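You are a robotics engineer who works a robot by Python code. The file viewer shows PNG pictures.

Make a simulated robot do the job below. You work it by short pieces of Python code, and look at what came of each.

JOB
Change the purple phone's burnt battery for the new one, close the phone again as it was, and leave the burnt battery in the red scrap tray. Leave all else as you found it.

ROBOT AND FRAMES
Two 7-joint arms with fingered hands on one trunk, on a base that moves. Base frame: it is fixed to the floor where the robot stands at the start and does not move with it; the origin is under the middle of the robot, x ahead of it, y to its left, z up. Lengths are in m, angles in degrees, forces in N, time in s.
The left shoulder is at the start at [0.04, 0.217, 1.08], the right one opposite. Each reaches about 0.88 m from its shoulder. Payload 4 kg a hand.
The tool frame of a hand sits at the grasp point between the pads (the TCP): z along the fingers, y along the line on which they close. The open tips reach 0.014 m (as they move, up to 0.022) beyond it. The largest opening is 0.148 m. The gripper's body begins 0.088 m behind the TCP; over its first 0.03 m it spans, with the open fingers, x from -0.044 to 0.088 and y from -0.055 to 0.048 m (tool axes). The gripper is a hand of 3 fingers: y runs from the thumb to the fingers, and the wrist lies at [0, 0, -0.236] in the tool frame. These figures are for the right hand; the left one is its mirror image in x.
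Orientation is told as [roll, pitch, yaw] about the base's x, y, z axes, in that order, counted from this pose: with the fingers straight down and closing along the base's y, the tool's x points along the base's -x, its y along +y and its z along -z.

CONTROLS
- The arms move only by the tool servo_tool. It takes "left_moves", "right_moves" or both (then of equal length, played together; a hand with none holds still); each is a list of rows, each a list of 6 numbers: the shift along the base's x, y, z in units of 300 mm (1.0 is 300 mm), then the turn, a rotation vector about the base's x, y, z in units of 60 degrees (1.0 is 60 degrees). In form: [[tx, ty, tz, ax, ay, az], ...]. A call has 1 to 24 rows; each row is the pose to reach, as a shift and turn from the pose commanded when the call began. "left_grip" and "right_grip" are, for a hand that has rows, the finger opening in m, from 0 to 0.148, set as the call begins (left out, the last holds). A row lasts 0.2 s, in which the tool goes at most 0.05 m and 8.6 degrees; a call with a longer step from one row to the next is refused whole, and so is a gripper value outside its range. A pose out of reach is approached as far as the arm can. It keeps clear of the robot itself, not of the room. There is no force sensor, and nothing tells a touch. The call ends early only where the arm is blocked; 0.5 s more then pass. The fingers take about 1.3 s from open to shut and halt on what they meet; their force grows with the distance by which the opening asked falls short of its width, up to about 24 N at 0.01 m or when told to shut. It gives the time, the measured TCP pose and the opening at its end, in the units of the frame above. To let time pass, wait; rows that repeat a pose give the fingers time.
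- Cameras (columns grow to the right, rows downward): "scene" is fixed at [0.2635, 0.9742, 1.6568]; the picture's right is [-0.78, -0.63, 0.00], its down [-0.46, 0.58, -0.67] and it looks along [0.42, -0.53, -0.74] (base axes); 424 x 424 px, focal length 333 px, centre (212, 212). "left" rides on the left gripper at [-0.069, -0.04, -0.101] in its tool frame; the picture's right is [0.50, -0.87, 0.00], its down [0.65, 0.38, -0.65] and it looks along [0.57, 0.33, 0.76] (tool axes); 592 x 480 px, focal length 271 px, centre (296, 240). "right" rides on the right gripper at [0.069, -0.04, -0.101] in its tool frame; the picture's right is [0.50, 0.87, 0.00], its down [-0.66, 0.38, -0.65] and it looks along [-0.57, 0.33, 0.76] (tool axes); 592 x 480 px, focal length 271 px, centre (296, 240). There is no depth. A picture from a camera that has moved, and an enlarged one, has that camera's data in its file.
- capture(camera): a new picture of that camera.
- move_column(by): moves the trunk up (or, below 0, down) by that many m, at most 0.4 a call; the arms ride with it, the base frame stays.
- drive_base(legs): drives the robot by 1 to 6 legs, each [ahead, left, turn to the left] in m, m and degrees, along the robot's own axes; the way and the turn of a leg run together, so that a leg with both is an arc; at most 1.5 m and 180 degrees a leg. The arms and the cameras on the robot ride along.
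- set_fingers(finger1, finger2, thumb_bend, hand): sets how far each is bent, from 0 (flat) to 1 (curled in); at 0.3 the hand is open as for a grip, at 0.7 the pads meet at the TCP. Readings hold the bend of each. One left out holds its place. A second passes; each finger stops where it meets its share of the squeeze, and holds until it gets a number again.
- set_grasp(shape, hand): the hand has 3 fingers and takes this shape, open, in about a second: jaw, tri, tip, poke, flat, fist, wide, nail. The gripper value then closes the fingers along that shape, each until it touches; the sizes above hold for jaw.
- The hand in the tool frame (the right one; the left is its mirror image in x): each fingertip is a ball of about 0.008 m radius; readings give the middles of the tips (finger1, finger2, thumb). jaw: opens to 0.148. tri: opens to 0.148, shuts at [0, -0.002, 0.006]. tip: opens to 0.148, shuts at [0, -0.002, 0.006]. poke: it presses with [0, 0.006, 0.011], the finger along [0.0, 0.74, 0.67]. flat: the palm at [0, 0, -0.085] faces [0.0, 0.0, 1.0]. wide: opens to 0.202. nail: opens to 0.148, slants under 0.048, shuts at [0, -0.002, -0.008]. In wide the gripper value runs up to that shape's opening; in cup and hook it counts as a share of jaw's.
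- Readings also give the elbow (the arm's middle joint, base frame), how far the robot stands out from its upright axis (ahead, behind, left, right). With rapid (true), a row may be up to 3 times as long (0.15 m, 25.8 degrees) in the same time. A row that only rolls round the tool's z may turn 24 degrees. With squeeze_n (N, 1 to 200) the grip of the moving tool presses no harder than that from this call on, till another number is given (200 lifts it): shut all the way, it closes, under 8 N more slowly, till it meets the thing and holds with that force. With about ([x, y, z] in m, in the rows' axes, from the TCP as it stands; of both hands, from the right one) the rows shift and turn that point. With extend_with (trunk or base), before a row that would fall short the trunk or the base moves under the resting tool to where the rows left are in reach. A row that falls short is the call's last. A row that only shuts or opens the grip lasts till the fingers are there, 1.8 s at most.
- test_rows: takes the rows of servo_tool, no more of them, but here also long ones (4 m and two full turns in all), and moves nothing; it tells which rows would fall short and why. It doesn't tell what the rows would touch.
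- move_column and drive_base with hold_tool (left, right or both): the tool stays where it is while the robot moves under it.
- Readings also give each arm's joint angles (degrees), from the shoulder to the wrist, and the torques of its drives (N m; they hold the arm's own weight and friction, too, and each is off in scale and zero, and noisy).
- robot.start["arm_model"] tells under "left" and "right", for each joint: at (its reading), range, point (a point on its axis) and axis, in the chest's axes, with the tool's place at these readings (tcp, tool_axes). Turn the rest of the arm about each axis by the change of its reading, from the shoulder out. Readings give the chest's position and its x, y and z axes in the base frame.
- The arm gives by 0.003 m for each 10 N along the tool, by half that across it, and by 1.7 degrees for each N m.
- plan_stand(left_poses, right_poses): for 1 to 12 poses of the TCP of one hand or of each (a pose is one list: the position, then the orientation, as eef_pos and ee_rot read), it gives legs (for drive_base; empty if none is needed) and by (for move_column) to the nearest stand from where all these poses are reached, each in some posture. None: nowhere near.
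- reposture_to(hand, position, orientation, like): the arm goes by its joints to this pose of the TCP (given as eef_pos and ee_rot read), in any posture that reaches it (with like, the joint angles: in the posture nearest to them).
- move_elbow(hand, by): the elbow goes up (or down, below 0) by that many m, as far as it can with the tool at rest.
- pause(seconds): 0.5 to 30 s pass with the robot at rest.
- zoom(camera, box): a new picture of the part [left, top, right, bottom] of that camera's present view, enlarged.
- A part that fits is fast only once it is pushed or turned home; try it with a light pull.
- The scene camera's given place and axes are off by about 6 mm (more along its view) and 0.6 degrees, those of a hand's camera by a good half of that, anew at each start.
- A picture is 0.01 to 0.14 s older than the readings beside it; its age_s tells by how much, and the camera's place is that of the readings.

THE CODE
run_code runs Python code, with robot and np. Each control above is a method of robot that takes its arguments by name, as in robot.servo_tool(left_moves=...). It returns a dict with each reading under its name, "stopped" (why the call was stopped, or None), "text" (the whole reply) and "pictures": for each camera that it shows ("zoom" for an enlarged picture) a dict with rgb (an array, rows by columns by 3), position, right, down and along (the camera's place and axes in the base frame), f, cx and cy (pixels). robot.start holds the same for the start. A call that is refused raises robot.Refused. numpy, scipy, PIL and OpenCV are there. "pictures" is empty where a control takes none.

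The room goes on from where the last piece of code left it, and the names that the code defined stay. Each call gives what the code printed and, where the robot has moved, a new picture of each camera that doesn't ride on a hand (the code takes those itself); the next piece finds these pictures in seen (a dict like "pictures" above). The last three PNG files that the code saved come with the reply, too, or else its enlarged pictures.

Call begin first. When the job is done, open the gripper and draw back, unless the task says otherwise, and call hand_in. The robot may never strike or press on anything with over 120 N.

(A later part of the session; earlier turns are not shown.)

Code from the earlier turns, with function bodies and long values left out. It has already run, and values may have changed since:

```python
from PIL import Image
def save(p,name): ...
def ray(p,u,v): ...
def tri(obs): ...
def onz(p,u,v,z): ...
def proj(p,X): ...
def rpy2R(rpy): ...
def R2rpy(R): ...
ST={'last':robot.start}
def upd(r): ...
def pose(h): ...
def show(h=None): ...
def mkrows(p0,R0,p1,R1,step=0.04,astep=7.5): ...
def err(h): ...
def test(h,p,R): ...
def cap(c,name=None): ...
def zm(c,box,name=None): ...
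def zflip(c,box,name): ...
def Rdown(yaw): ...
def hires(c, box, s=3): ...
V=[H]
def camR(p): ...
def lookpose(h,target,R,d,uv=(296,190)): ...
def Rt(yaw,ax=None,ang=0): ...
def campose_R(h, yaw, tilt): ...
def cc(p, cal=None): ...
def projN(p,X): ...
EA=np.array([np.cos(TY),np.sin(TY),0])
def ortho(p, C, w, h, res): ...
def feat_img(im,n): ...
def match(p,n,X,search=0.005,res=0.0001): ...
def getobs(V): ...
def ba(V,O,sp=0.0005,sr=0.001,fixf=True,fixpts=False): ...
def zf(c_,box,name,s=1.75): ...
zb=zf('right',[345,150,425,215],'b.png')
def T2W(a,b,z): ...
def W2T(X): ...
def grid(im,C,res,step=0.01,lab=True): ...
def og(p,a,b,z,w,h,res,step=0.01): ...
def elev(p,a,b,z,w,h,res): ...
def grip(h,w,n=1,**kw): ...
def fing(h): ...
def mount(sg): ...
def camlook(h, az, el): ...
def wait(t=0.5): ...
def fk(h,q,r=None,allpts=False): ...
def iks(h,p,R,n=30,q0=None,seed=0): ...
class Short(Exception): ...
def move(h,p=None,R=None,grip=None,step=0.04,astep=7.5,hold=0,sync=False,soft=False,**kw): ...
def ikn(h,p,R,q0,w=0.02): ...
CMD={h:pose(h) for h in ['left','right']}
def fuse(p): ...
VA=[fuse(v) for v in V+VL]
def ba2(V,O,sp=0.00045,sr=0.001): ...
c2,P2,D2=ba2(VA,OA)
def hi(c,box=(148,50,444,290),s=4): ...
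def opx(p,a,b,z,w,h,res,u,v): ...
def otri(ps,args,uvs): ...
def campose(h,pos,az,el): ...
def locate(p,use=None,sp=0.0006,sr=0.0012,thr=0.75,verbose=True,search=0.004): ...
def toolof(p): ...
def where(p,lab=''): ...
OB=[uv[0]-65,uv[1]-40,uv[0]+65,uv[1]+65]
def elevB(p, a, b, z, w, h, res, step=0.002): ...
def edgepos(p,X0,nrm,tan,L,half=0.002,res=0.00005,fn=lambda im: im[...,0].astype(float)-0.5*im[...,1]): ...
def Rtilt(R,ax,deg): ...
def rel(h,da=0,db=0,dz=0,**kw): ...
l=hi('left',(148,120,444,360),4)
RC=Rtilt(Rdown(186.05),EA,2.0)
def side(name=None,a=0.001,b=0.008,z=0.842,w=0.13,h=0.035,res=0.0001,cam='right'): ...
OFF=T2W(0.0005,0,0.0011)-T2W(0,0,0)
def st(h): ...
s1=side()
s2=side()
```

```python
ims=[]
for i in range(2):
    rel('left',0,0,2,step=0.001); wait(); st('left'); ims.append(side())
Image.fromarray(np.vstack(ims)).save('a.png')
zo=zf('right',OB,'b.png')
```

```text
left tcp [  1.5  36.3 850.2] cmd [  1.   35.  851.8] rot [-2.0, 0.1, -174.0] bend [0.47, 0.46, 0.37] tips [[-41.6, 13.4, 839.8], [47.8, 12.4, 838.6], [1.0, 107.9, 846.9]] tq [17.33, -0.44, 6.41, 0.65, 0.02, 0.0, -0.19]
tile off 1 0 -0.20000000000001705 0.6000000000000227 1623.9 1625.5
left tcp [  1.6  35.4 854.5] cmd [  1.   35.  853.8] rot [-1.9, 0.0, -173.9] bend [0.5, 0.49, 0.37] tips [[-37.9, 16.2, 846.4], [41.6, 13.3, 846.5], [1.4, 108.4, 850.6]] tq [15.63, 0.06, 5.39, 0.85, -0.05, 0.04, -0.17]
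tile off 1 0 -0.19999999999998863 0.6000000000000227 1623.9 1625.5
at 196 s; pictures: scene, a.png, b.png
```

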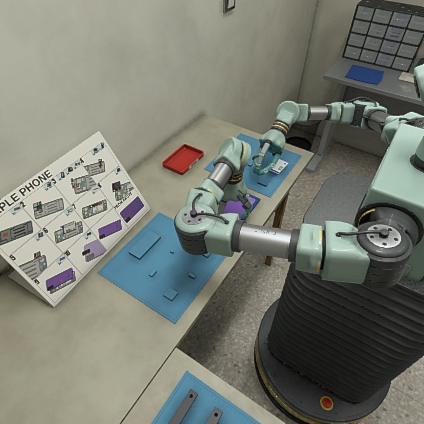

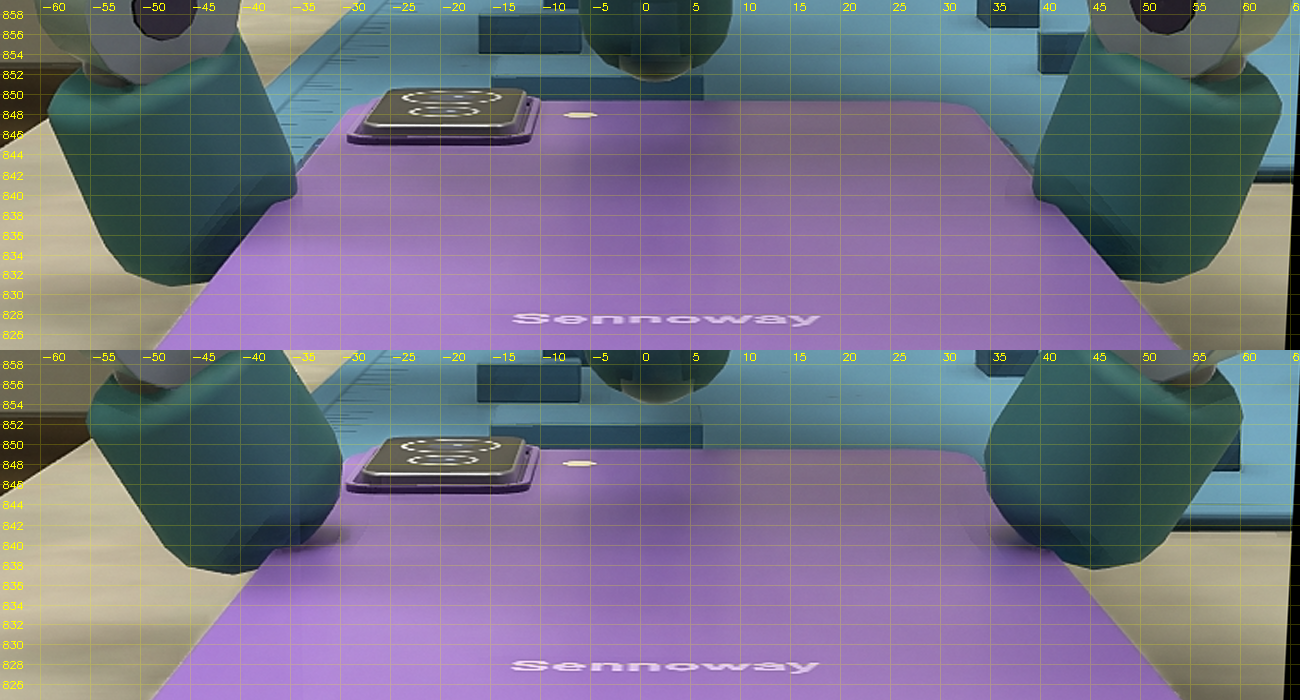

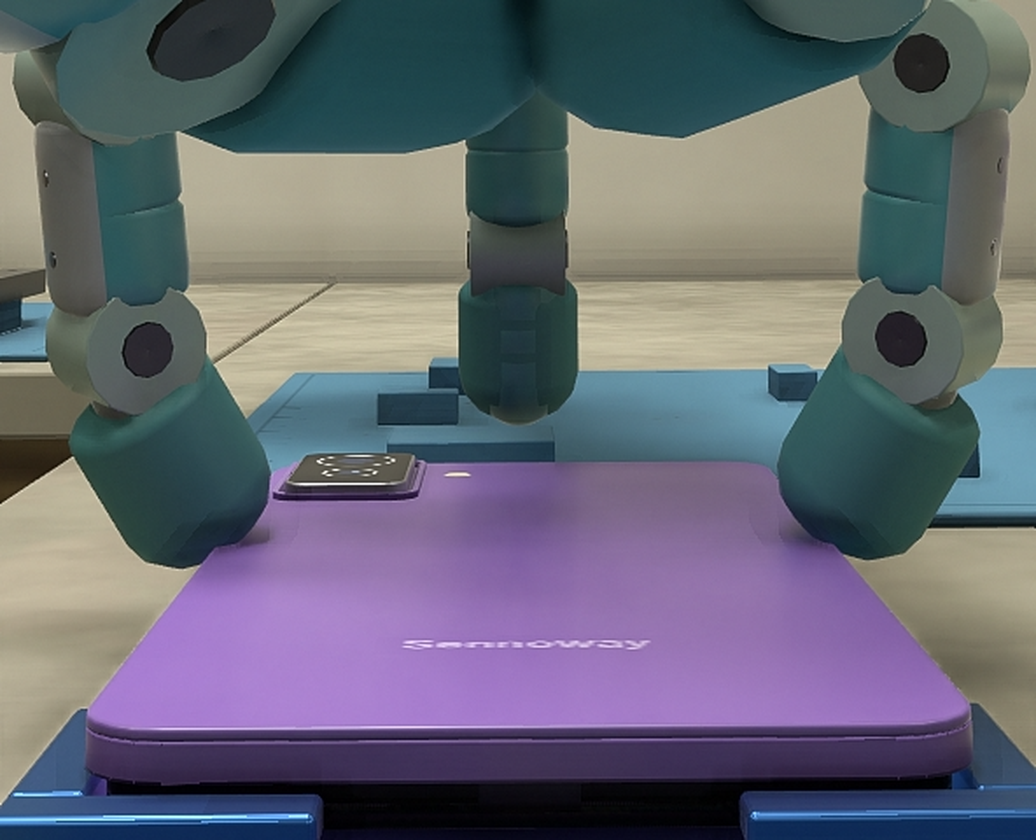

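```python
move('left',T2W(0.0012,0.035,0.857),RC,grip=0.106,hold=5)
upd(robot.set_fingers(thumb_bend=0.36,hand='left'))
move('left',T2W(0.0012,0.035,0.8465),RC,step=0.003); wait(); st('left')
upd(robot.set_fingers(finger1=0.55,finger2=0.55,hand='left')); st('left'); s1=side()
rel('left',0,0,11,step=0.012); st('left'); s2=side()
zo=zf('right',OB,'b.png')
Image.fromarray(np.vstack([s1,s2])).save('a.png')
```

```text
left tcp [ -0.7  35.3 845.3] cmd [  1.2  35.  846.5] rot [-2.0, 0.1, -174.0] bend [0.41, 0.41, 0.38] tips [[-53.3, 5.8, 838.4], [52.3, 5.1, 838.3], [-0.4, 106.0, 841.5]] tq [16.9, -0.39, 6.47, 1.2, 0.14, -0.1, -0.19]
left tcp [  0.7  34.2 845.9] cmd [  1.2  35.  846.5] rot [-1.8, 0.2, -174.0] bend [0.46, 0.47, 0.38] tips [[-45.6, 10.4, 838.0], [45.4, 11.1, 839.6], [0.5, 107.0, 842.4]] tq [16.03, 1.42, 5.47, 1.06, 0.06, 0.54, -0.18]
tile off 1 0 0.20000000000001705 -0.6000000000000227 1625.5 1623.9
left tcp [  1.9  34.8 856.5] cmd [  1.2  35.  857.5] rot [-1.9, 0.2, -174.0] bend [0.49, 0.49, 0.38] tips [[-39.2, 13.8, 848.1], [41.4, 13.6, 849.7], [1.8, 107.5, 853.1]] tq [17.77, -0.71, 6.49, 1.27, 0.31, 0.23, -0.21]
tile off 1 0 -0.4000000000000341 0.0 1623.6 1623.6
at 202 s; pictures: scene, b.png, a.png
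```

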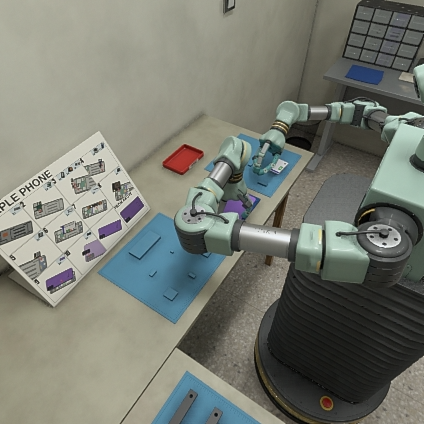

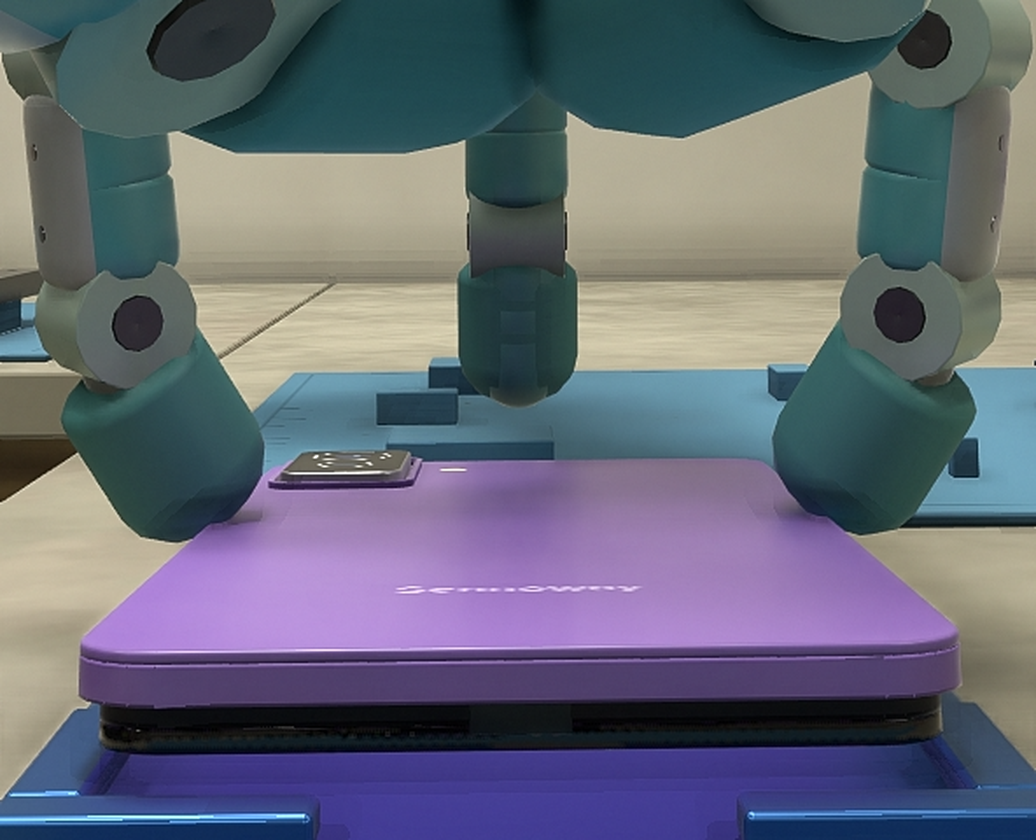

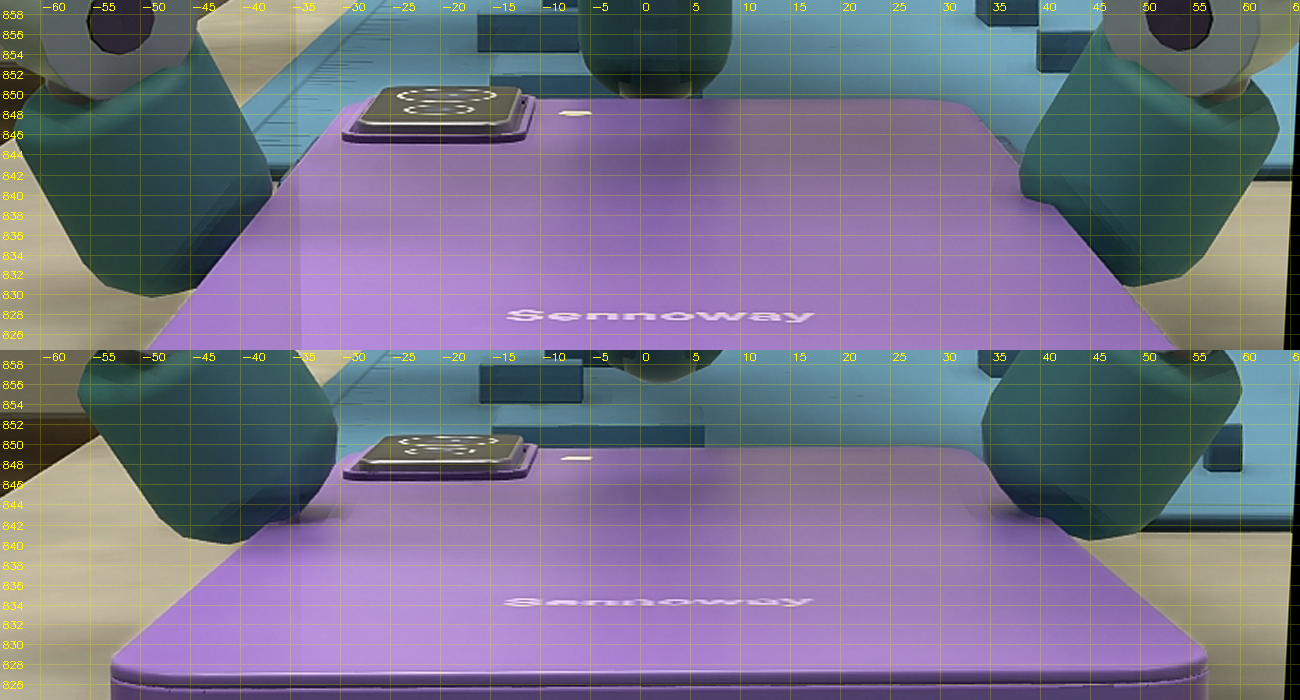

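```python
l=hi('left',(148,120,444,360),4); Image.fromarray(l['rgb'][::-1,::-1]).save('c.png')
rel('left',0.3,0,-4.0,step=0.002); st('left')
zo=zf('right',OB,'a.png')
```

```text
left tcp [  1.8  34.7 852.8] cmd [  1.5  35.  853.5] rot [-1.8, 0.0, -174.2] bend [0.49, 0.49, 0.38] tips [[-39.4, 13.8, 844.5], [41.2, 13.4, 845.9], [1.9, 107.4, 849.3]] tq [15.48, 0.39, 5.86, 1.01, 0.27, 0.02, -0.21]
at 203 s; pictures: scene, c.png, a.png
```

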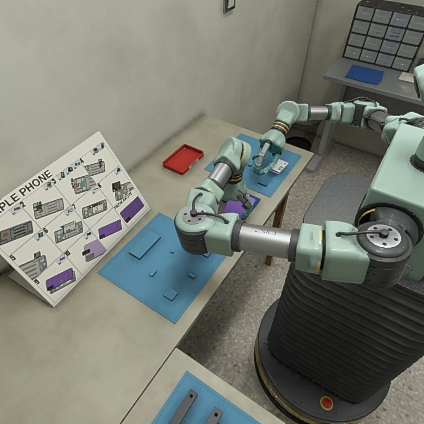

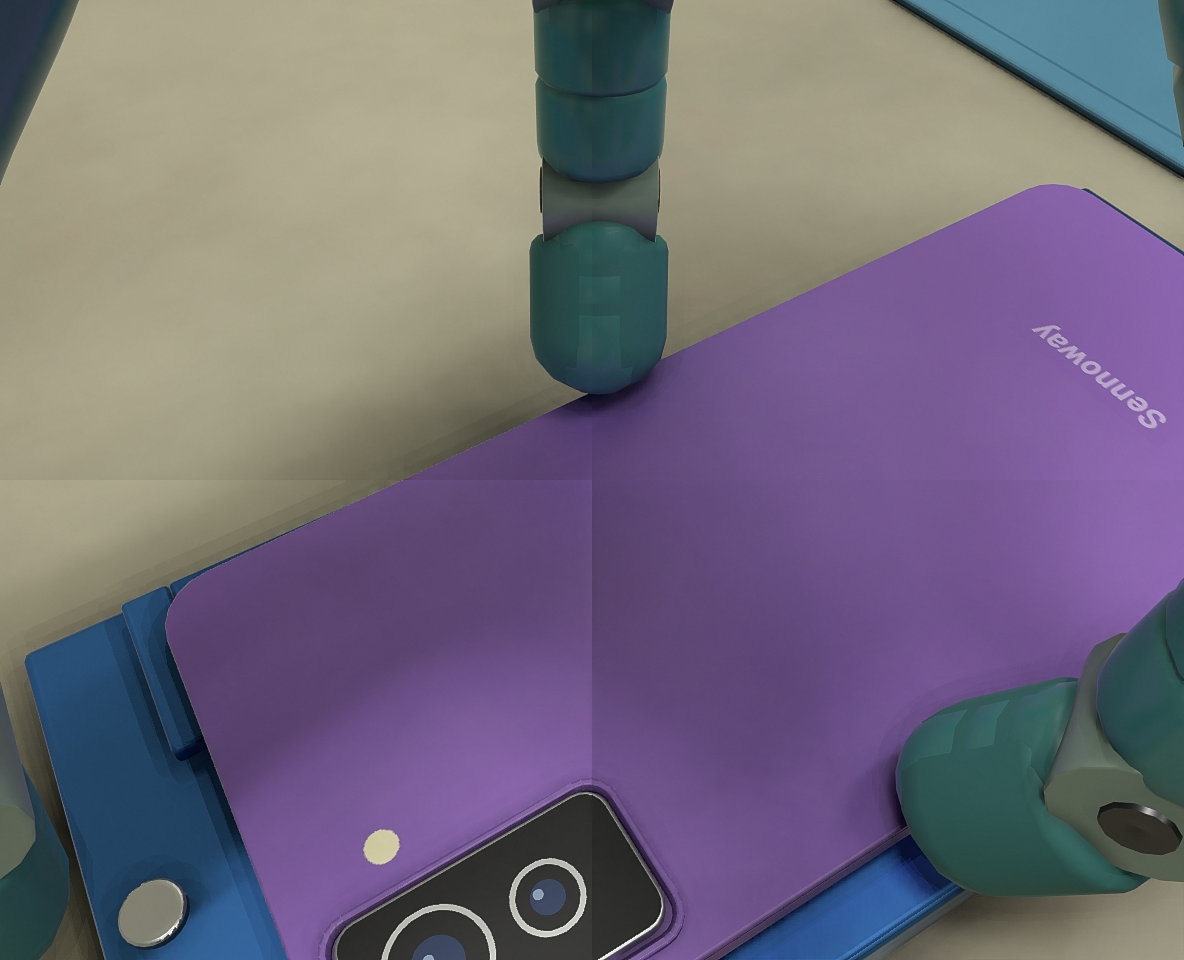

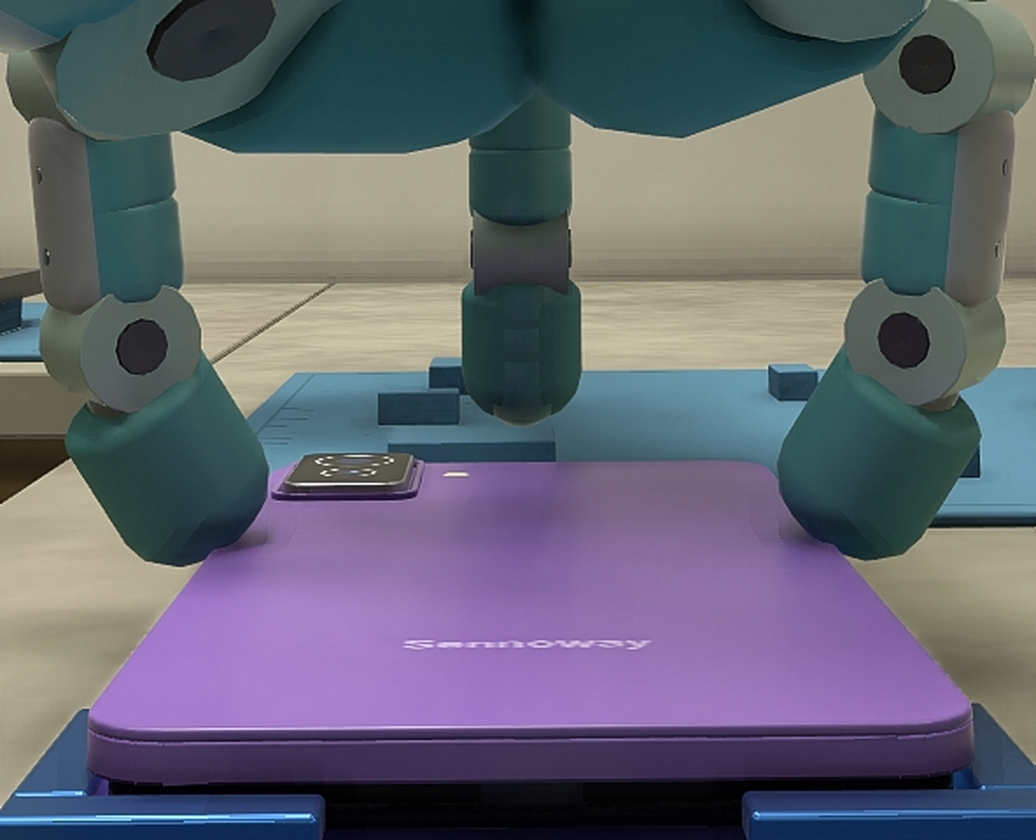

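```python
upd(robot.set_fingers(finger1=0.4,finger2=0.4,hand='left')); st('left')
move('left',T2W(0.0012,0.035,0.885),Rdown(186),step=0.01); wait(); st('left')
l=hi('left',(148,60,444,300),4); locate(l,use=['SL','SR']); where(l)
Image.fromarray(og(l,0.0,0.03,0.8393,0.16,0.11,0.00015)).save('b.png')
zo=zf('right',OB,'a.png')
```

```text
left tcp [  1.1  35.8 851.2] cmd [  1.5  35.  853.5] rot [-2.1, 0.1, -173.9] bend [0.4, 0.4, 0.37] tips [[-54.7, 5.4, 843.7], [58.0, 3.9, 844.7], [1.1, 107.5, 847.4]] tq [16.97, -0.84, 6.34, 1.22, 0.13, -0.1, -0.19]
left tcp [  0.5  34.5 884. ] cmd [  1.2  35.  885. ] rot [-0.2, 0.0, -174.1] bend [0.4, 0.4, 0.37] tips [[-55.0, 2.2, 877.8], [57.3, 2.3, 878.5], [0.7, 106.1, 877.8]] tq [16.73, -0.39, 6.32, 1.02, 0.11, -0.12, -0.18]
located with ['SL'] dd [-0.4578  0.3698 -0.0882] [0.0108 0.0147 0.0072] res 0.09
 tool(T mm) [  0.28  34.82 883.68] rpy [  -0.21   -0.01 -174.06] cmd [  1.2  35.  885. ]
at 206 s; pictures: scene, b.png, a.png
```

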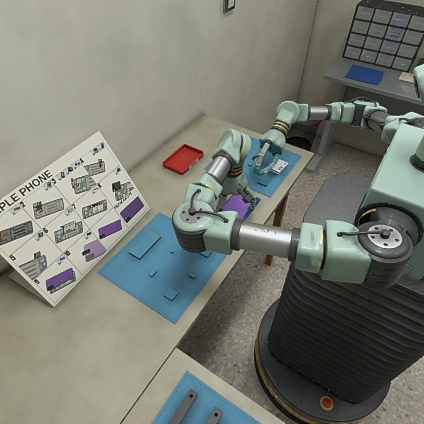

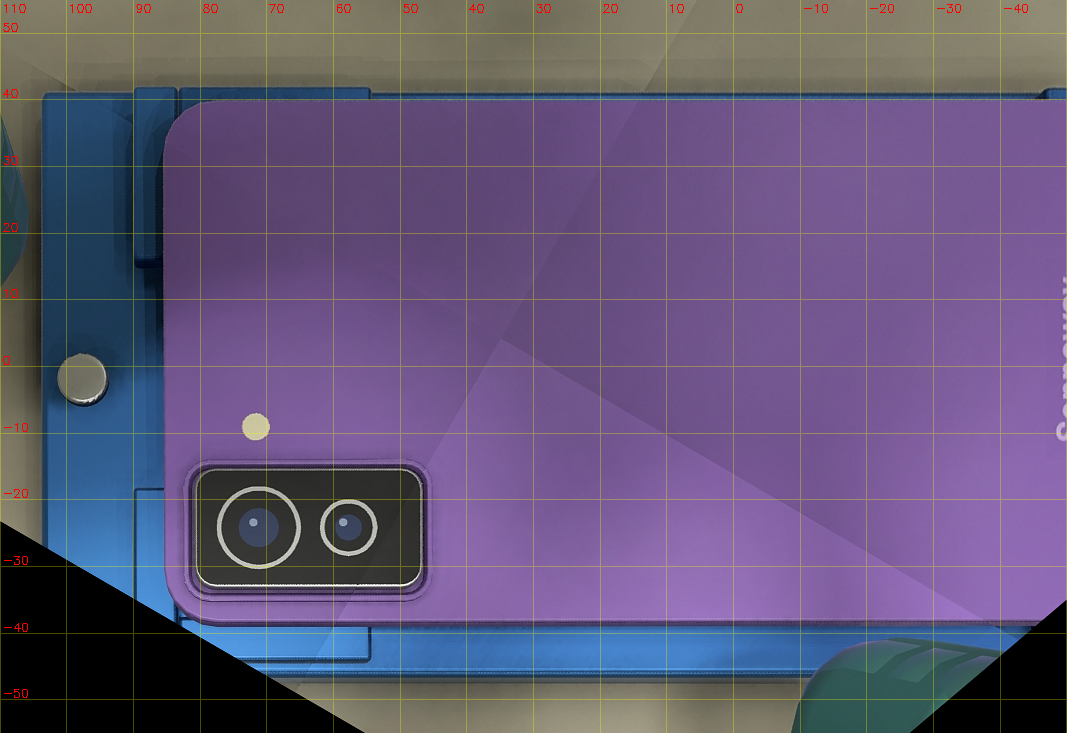

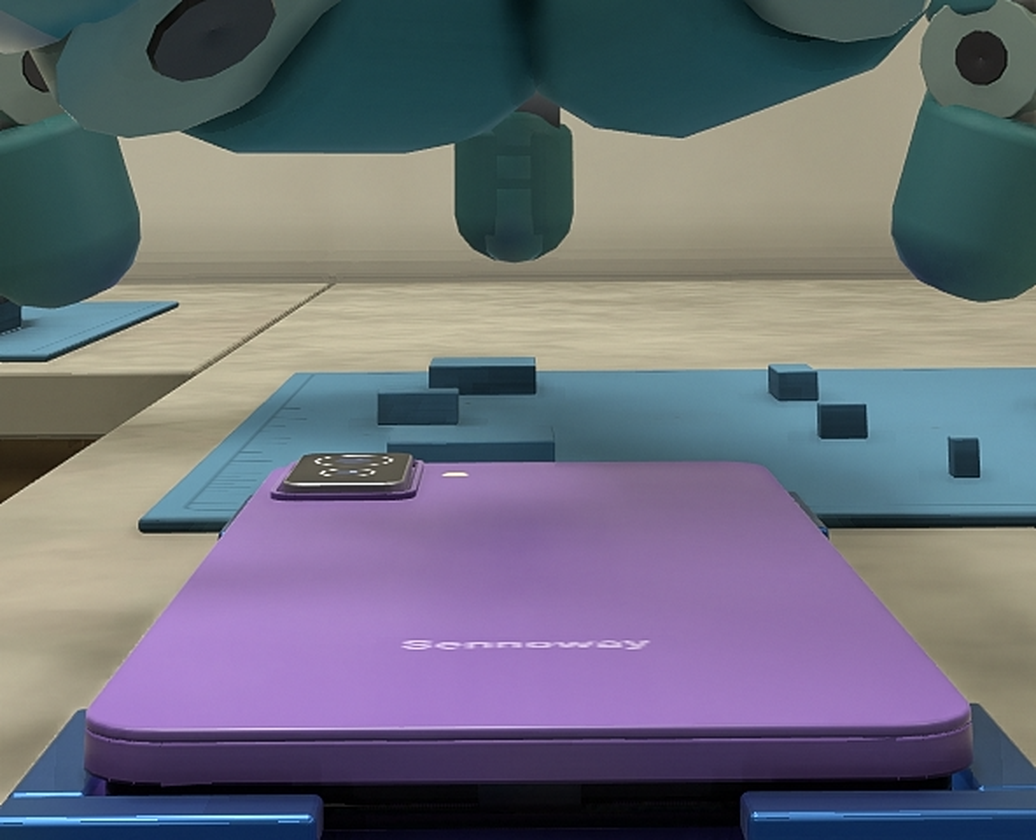

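```python
move('left',T2W(0.05,0.03,0.91),Rdown(150)); upd(robot.set_grasp(shape='nail',hand='left'))
move('left',T2W(0.105,0.0,0.87),Rdown(96),grip=0.03,hold=4,squeeze_n=5)
move('left',T2W(0.105,0.0,0.830),step=0.01); wait(); st('left'); fing('left')
ims=[side(a=0.105,b=0.0,z=0.834,w=0.09,h=0.032)]
for z in (0.827,0.825,0.823,0.821):
    move('left',T2W(0.105,0.0,z),step=0.002); wait(); st('left'); ims.append(side(a=0.105,b=0.0,z=0.834,w=0.09,h=0.032))
    if pose('left')[0][2]-z>0.0012: break
Image.fromarray(np.vstack(ims)).save('a.png')
```

```text
left tcp [105.9  -0.2 827.7] cmd [105.  -0. 830.] rot [0.0, -0.2, 96.0] bend [0.67, 0.67, 0.55] tips [[95.5, 18.7, 836.4], [95.3, -20.7, 835.4], [128.6, -0.3, 835.8]] tq [19.02, 0.0, 6.05, 0.27, 0.09, -0.16, -0.19]
left nail w 0.0305 bend [0.67, 0.67, 0.55] r [21.6 23.1 22.7] z [-8.6 -7.8 -8.1] xy [-18.9  10.4  20.5  10.6   0.1 -22.7]
left tcp [106.4   0.8 825. ] cmd [105.  -0. 827.] rot [0.0, -0.2, 96.0] bend [0.67, 0.67, 0.55] tips [[96.0, 19.7, 833.7], [95.8, -19.7, 832.7], [129.1, 0.7, 833.1]] tq [18.96, -0.35, 5.83, 0.18, 0.08, -0.15, -0.19]
left tcp [106.    0.7 823.2] cmd [105.  -0. 825.] rot [0.0, -0.2, 96.0] bend [0.67, 0.67, 0.55] tips [[95.6, 19.6, 831.9], [95.4, -19.8, 830.9], [128.7, 0.6, 831.3]] tq [18.98, -0.32, 5.84, 0.19, 0.11, -0.15, -0.18]
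left tcp [105.2   0.2 821.5] cmd [105.  -0. 823.] rot [0.0, -0.2, 96.0] bend [0.67, 0.67, 0.55] tips [[94.8, 19.1, 830.2], [94.6, -20.3, 829.2], [127.9, 0.1, 829.6]] tq [19.07, -0.49, 5.89, 0.27, 0.11, -0.15, -0.19]
left tcp [103.9  -0.7 820.8] cmd [105.  -0. 821.] rot [0.0, -0.2, 96.0] bend [0.67, 0.67, 0.55] tips [[93.5, 18.2, 829.5], [93.3, -21.2, 828.5], [126.6, -0.8, 828.9]] tq [18.83, -0.04, 5.58, 0.28, 0.11, -0.1, -0.19]
at 218 s; pictures: scene, a.png
```

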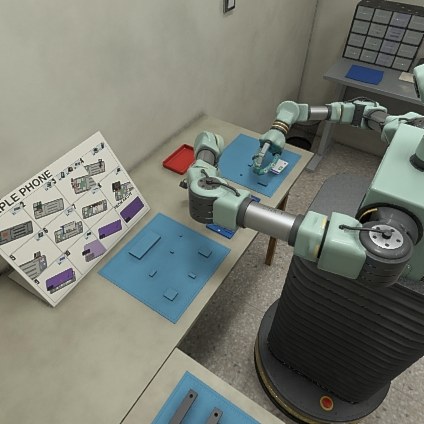

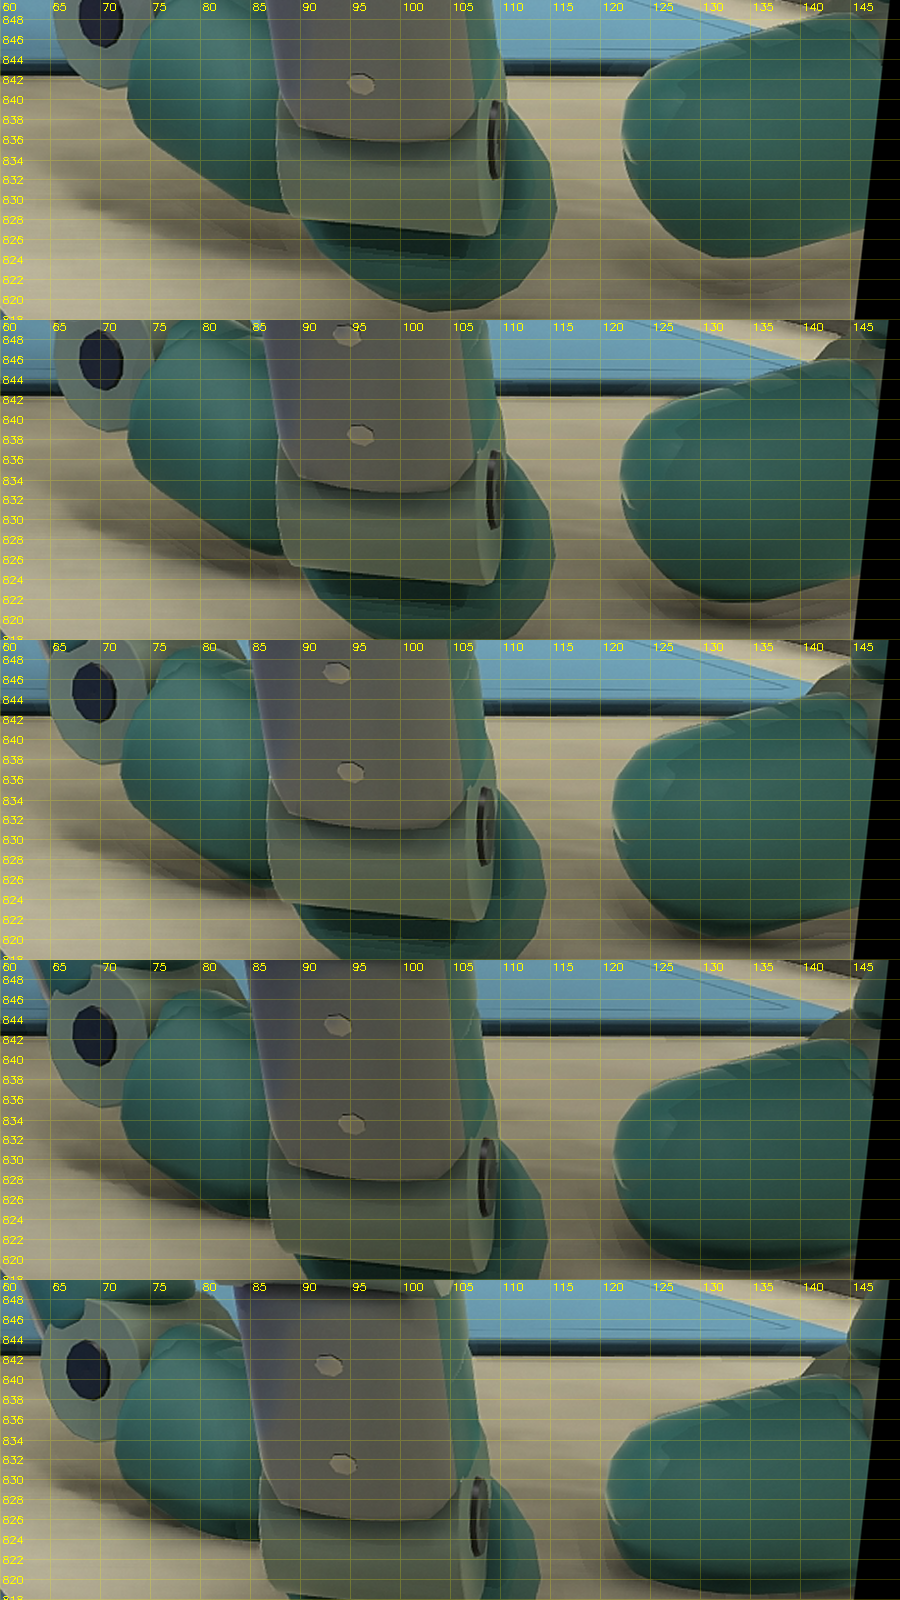

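```python
ims=[]
for z in (0.8195,0.818,0.8165):
    move('left',T2W(0.105,0.0,z),step=0.002); wait(); st('left'); ims.append(side(a=0.105,b=0.0,z=0.834,w=0.09,h=0.032))
    if pose('left')[0][2]-z>0.002: break
Image.fromarray(np.vstack(ims)).save('a.png')
move('left',T2W(0.105,0.0,0.83),step=0.004); wait(); st('left')
```

```text
left tcp [103.9  -0.3 820.6] cmd [105.   -0.  819.5] rot [0.0, -0.2, 96.0] bend [0.67, 0.67, 0.55] tips [[93.1, 18.4, 828.7], [93.3, -20.8, 828.3], [126.6, -0.4, 828.7]] tq [17.88, 0.26, 4.83, -0.08, -0.01, -0.03, -0.22]
left tcp [103.7  -0.4 820.6] cmd [105.  -0. 818.] rot [0.0, -0.1, 96.1] bend [0.67, 0.67, 0.55] tips [[92.6, 20.5, 828.2], [92.9, -19.9, 828.4], [126.4, -0.5, 828.7]] tq [16.36, -0.14, 4.26, 0.42, 0.13, 0.08, -0.2]
left tcp [104.    0.9 829. ] cmd [105.  -0. 830.] rot [0.0, -0.2, 96.0] bend [0.66, 0.66, 0.55] tips [[92.3, 20.6, 836.9], [93.1, -18.8, 836.8], [126.7, 0.8, 837.1]] tq [19.22, -0.94, 5.84, 0.2, 0.09, -0.18, -0.2]
at 222 s; pictures: scene, a.png
```

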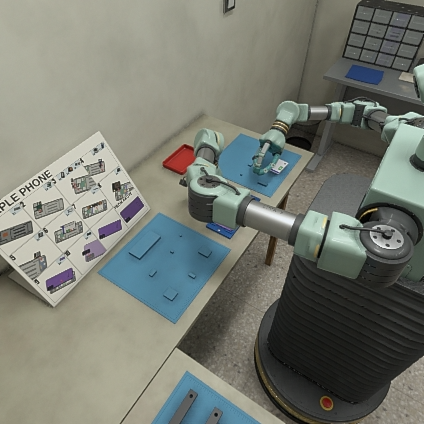

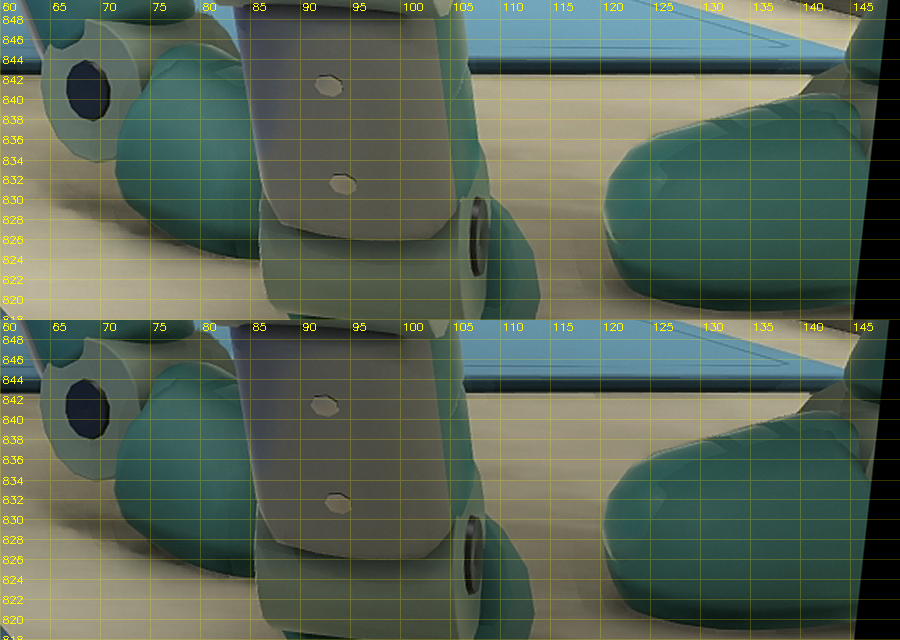

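```python
COV=['F','L1','L2','T1','T2']
move('left',T2W(0.105,0.0,0.875)); move('left',T2W(0.008,0.035,0.875),Rdown(186)); grip('left',0.032,1)
move('left',T2W(0.008,0.035,0.845),step=0.01); wait()
def loc(h='left',use=COV,box=(148,60,444,300),s=4,**kw):
    l=hi(h,box,s); locate(l,use=use,sp=0.002,**kw); t,R=where(l); return l,t,R
l,t,R=loc(); Image.fromarray(l['rgb'][::-1,::-1]).save('b.png'); fing('left')
side('a.png',a=0.0,b=0.025,z=0.848,w=0.09,h=0.032);
```

```text
located with ['F', 'L1', 'L2', 'T2'] dd [ 0.1019 -0.627  -0.0014] [ 0.0032  0.0003 -0.0216] res 0.18
 tool(T mm) [  8.5   34.86 843.82] rpy [   0.05   -0.02 -174.18] cmd [  8.  35. 845.]
left nail w 0.0317 bend [0.66, 0.66, 0.55] r [24.6 22.5 24.3] z [-9.1 -7.9 -8.6] xy [-21.6  11.7  19.7  10.9   0.1 -24.3]
at 228 s; pictures: scene, b.png, a.png
```

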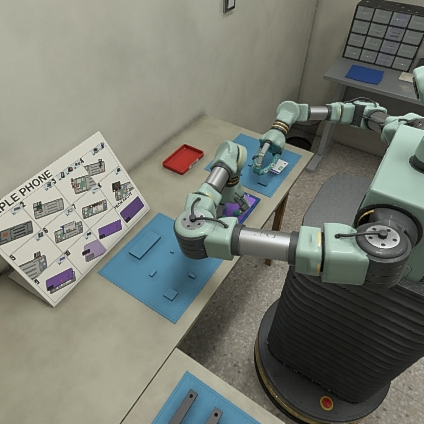

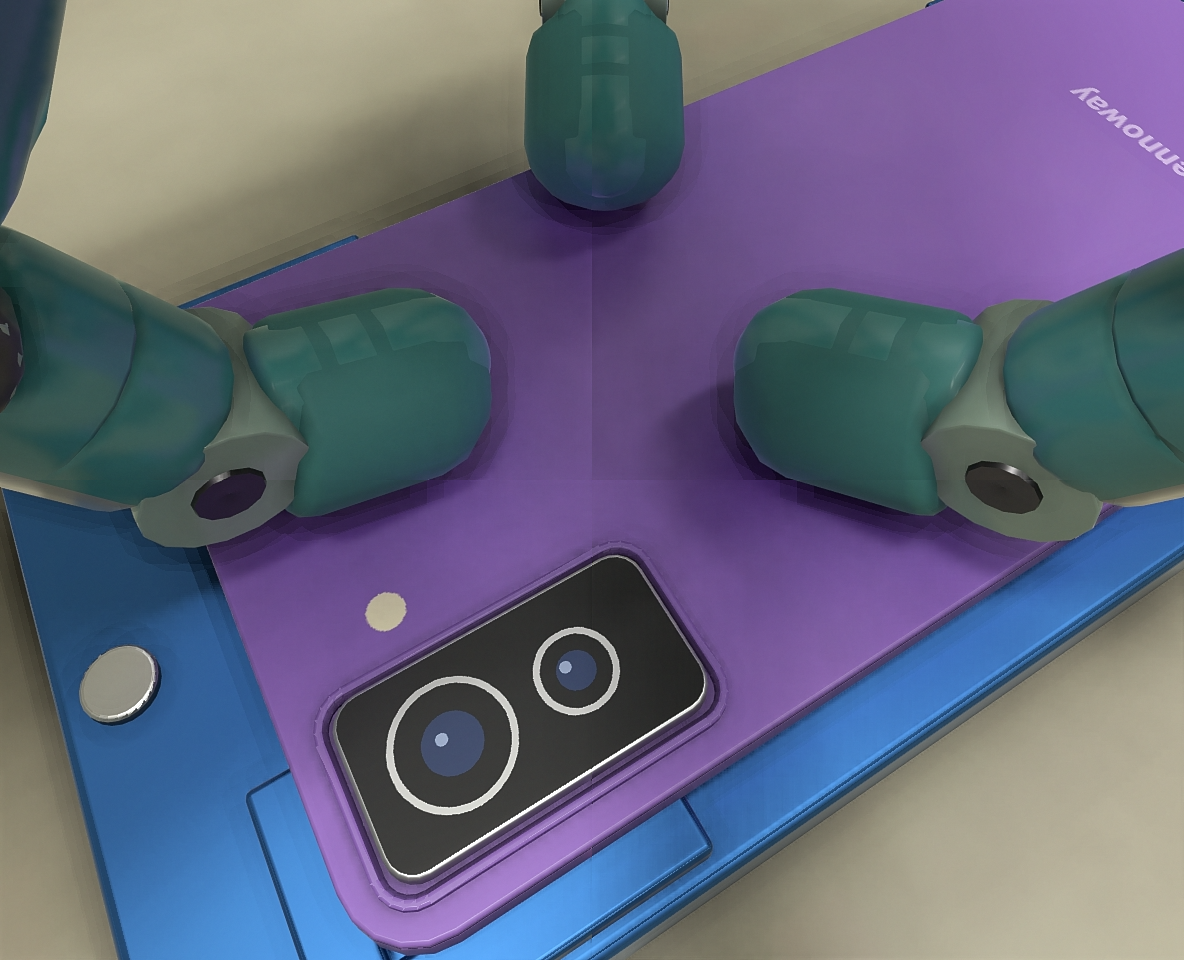

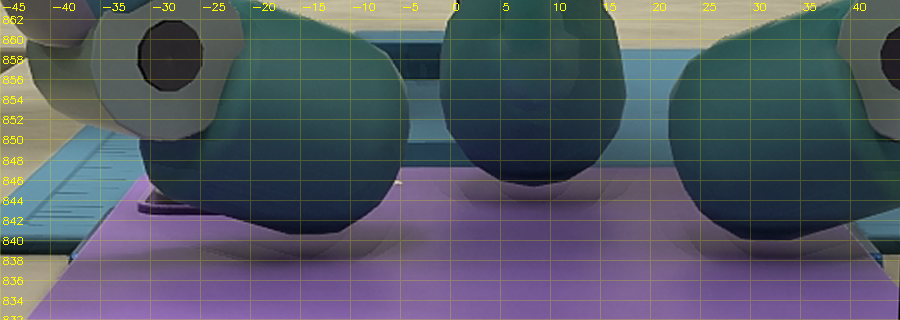

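```python
for i in range(8):
    rel('left',0,0,-2 if i==0 else -0.7); wait(); l,t,R=loc(verbose=False); print(ST['last']['left_joint torques'],np.array(ST['last']['left_fingertips'])[:,2]*1000)
    if t[2]-CMD['left'][0][2]>0.0003: break
for i in range(5):
    rel('left',0,0,0.7); wait(); l,t,R=loc(verbose=False)
```

```text
tool(T mm) [  7.75  35.23 841.73] rpy [   0.03    0.01 -174.18] cmd [  8.  35. 843.]
[16.68, -0.82, 6.38, 1.27, 0.14, -0.1, -0.19] [-9.1 -7.9 -8.6]
 tool(T mm) [  7.88  34.67 841.42] rpy [   0.02    0.01 -174.17] cmd [  8.   35.  842.3]
[16.26, -0.93, 6.41, 1.55, 0.08, -0.05, -0.16] [-9.1 -7.9 -8.6]
 tool(T mm) [  8.31  34.55 840.1 ] rpy [   0.01   -0.02 -174.18] cmd [  8.   35.  841.6]
[16.51, -0.49, 6.4, 1.38, 0.12, -0.13, -0.19] [-9.1 -7.9 -8.6]
 tool(T mm) [  7.97  33.98 839.86] rpy [  -0.01    0.01 -174.16] cmd [  8.   35.  840.9]
[16.53, -0.78, 6.44, 1.34, 0.13, -0.12, -0.18] [-9.1 -7.9 -8.6]
 tool(T mm) [  7.08  34.24 838.5 ] rpy [   0.03   -0.04 -174.18] cmd [  8.   35.  840.2]
[16.57, -0.16, 6.47, 1.25, 0.17, -0.12, -0.17] [-9.1 -8.5 -8.6]
 tool(T mm) [  7.57  34.22 838.38] rpy [   0.03   -0.03 -174.18] cmd [  8.   35.  839.5]
[16.48, -0.82, 6.27, 1.08, 0.13, -0.14, -0.19] [-9.1 -8.5 -8.6]
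 tool(T mm) [  7.85  34.61 838.18] rpy [   0.09    0.06 -174.2 ] cmd [  8.   35.  838.8]
[15.66, 0.43, 5.27, 1.35, 0.24, 0.14, -0.18] [-8.3 -8.5 -8.6]
 tool(T mm) [  7.71  34.72 838.44] rpy [   0.07    0.02 -174.18] cmd [  8.   35.  838.1]
[15.26, -0.04, 5.13, 1.0, 0.15, 0.01, -0.2] [-8.3 -8.5 -8.6]
 tool(T mm) [  7.61  34.75 838.48] rpy [   0.07   -0.04 -174.18] cmd [  8.   35.  838.8]
 tool(T mm) [  7.87  34.74 838.8 ] rpy [   0.02   -0.05 -174.16] cmd [  8.   35.  839.5]
 tool(T mm) [  7.9   34.75 838.79] rpy [   0.01   -0.07 -174.13] cmd [  8.   35.  840.2]
 tool(T mm) [  7.11  35.07 839.53] rpy [   0.03   -0.   -174.15] cmd [  8.   35.  840.9]
 tool(T mm) [  7.63  35.05 840.35] rpy [   0.01   -0.02 -174.15] cmd [  8.   35.  841.6]
at 241 s; pictures: scene, 529_zoom.png, 530_zoom.png, 531_zoom.png
```

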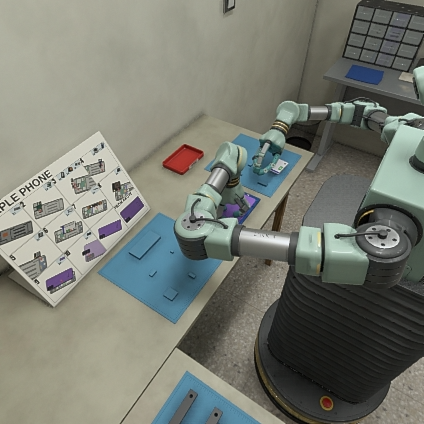

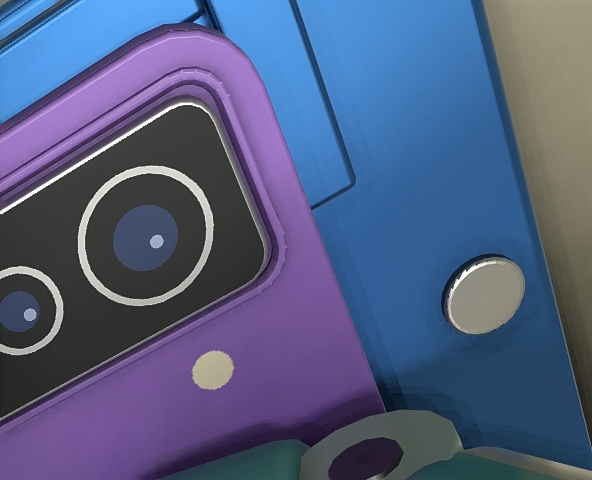

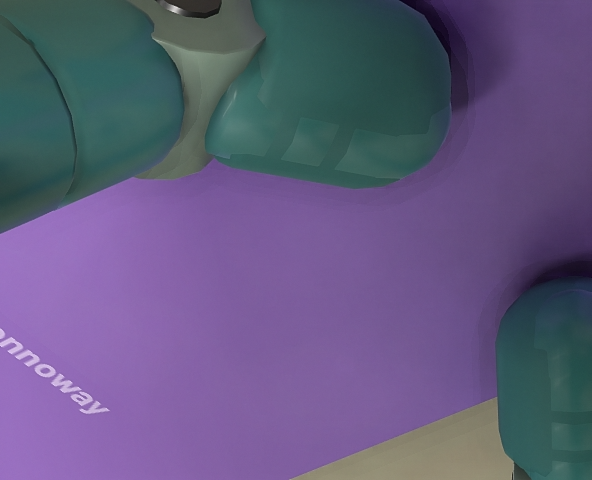

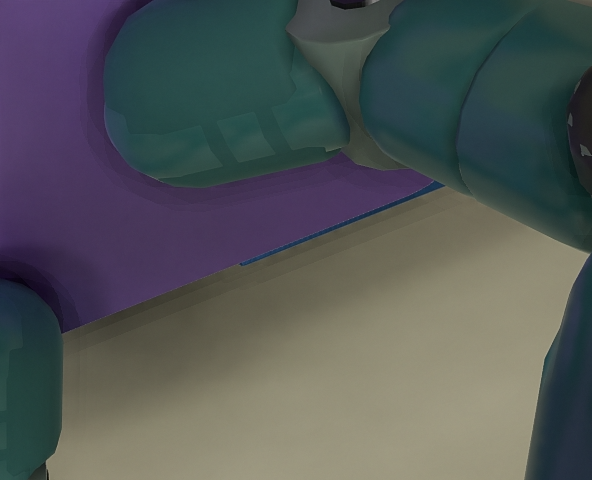

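```python
rel('left',0,0,12,step=0.01)
ims=[og(VA[k],-0.024,0.064,0.8415,0.05,0.03,0.00007,0.002) for k in (4,7,14,16)]
Image.fromarray(np.vstack([np.hstack(ims[:2]),np.hstack(ims[2:])])).save('a.png')
zb['dd']=D2[9]; zb2=dict(zb); zb2.update({k:V[9][k] for k in ('position','right','down','along')})
Image.fromarray(np.vstack([elev(zb2,-0.0332,0.064,0.840,0.045,0.012,0.00004),elev(zb2,-0.035,0.064,0.840,0.045,0.012,0.00004)])).save('b.png')
```

```text
at 241 s; pictures: scene, a.png, b.png
```

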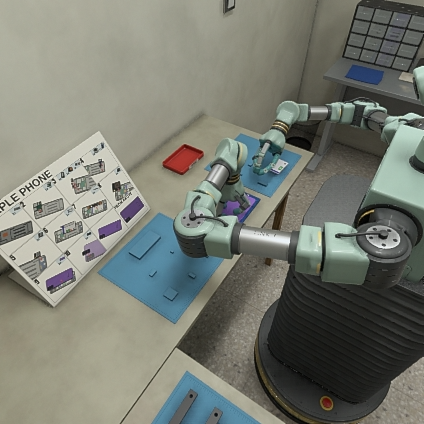

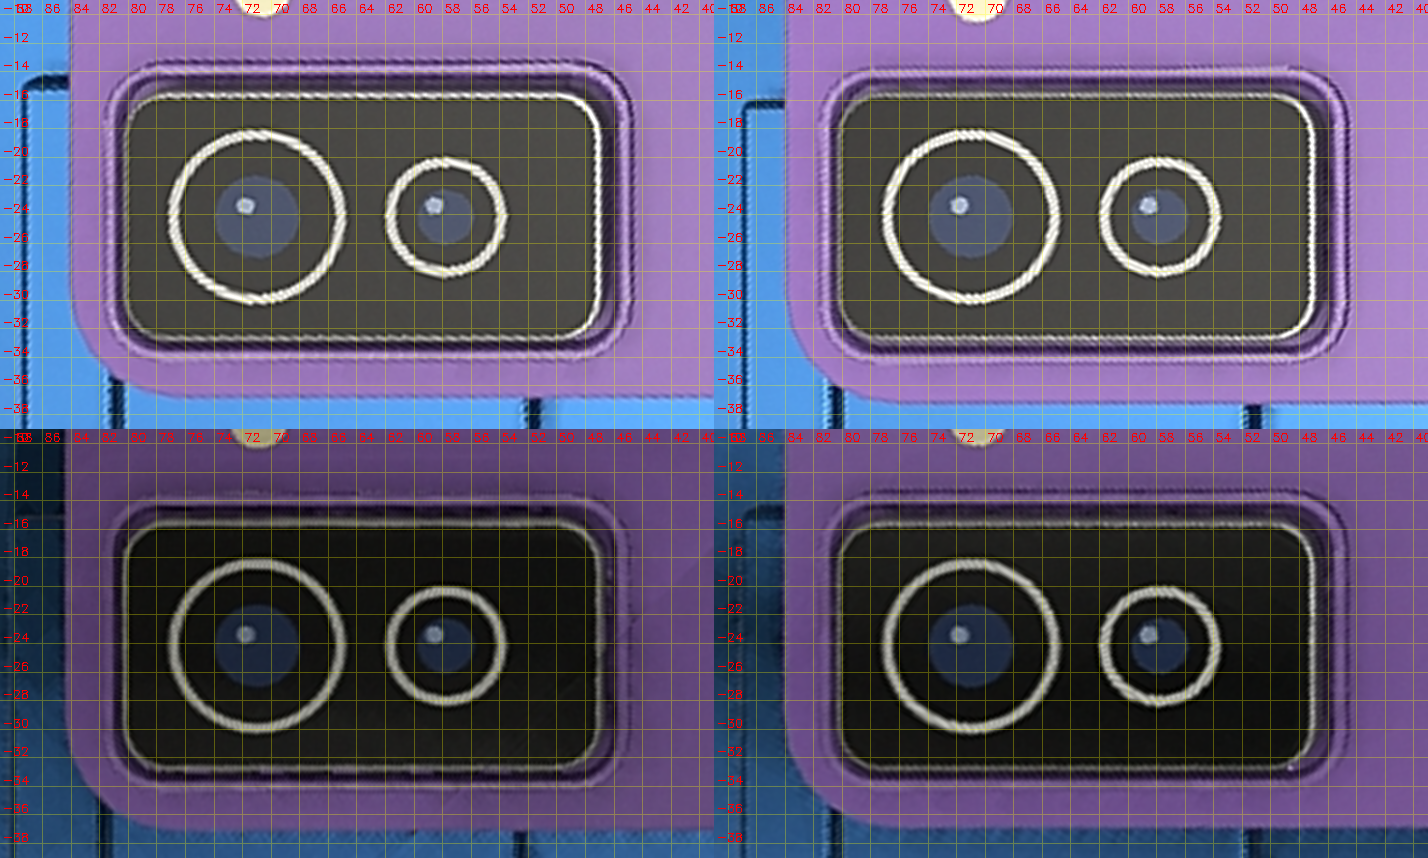

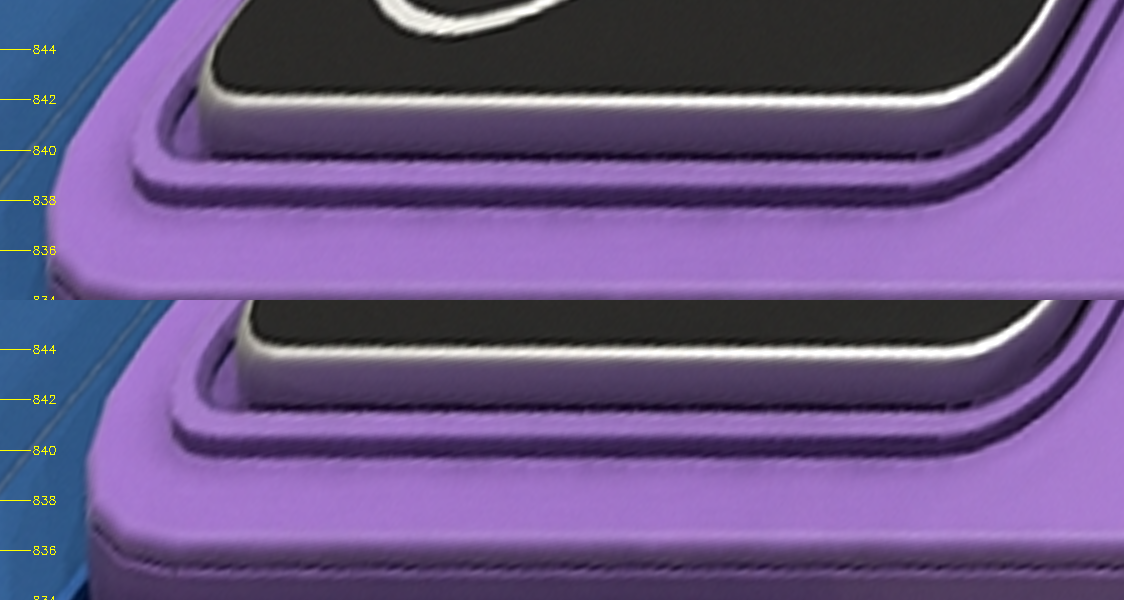

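```python
def servo(h,target,tol=(0.4,0.4,0.3),n=6,gain=0.8,locf=None,**kw):
    for i in range(n):
        wait(); l,t,R=(locf or loc)(h,verbose=False,**kw); e=(np.array(target)-W2T(t))*1000
        if np.all(np.abs(e)<tol): return l,t,R
        if i<n-1: rel(h,*(np.where(np.abs(e)>np.array(tol)*0.6,e*gain,0)),step=0.003)
    return l,t,R
move('left',T2W(-0.024,0.069,0.853),Rdown(186.15),grip=0.030,step=0.02,hold=2)
move('left',T2W(-0.024,0.069,0.845),step=0.005); wait()
l,t,R=loc(); Image.fromarray(l['rgb'][::-1,::-1]).save('b.png'); fing('left')
side('a.png',a=-0.024,b=0.06,z=0.848,w=0.09,h=0.032);
```

```text
located with ['F', 'L1', 'L2'] dd [-0.3206 -0.2792  0.1291] [-0.0004 -0.0012 -0.0037] res 0.16
 tool(T mm) [-23.65  69.33 843.88] rpy [   0.06   -0.   -174.15] cmd [-24.  69. 845.]
left nail w 0.0306 bend [0.66, 0.67, 0.56] r [23.  23.1 22.9] z [-8.  -8.2 -8. ] xy [-19.6  12.1  19.9  11.7  -0.7 -22.9]
at 244 s; pictures: scene, b.png, a.png
```

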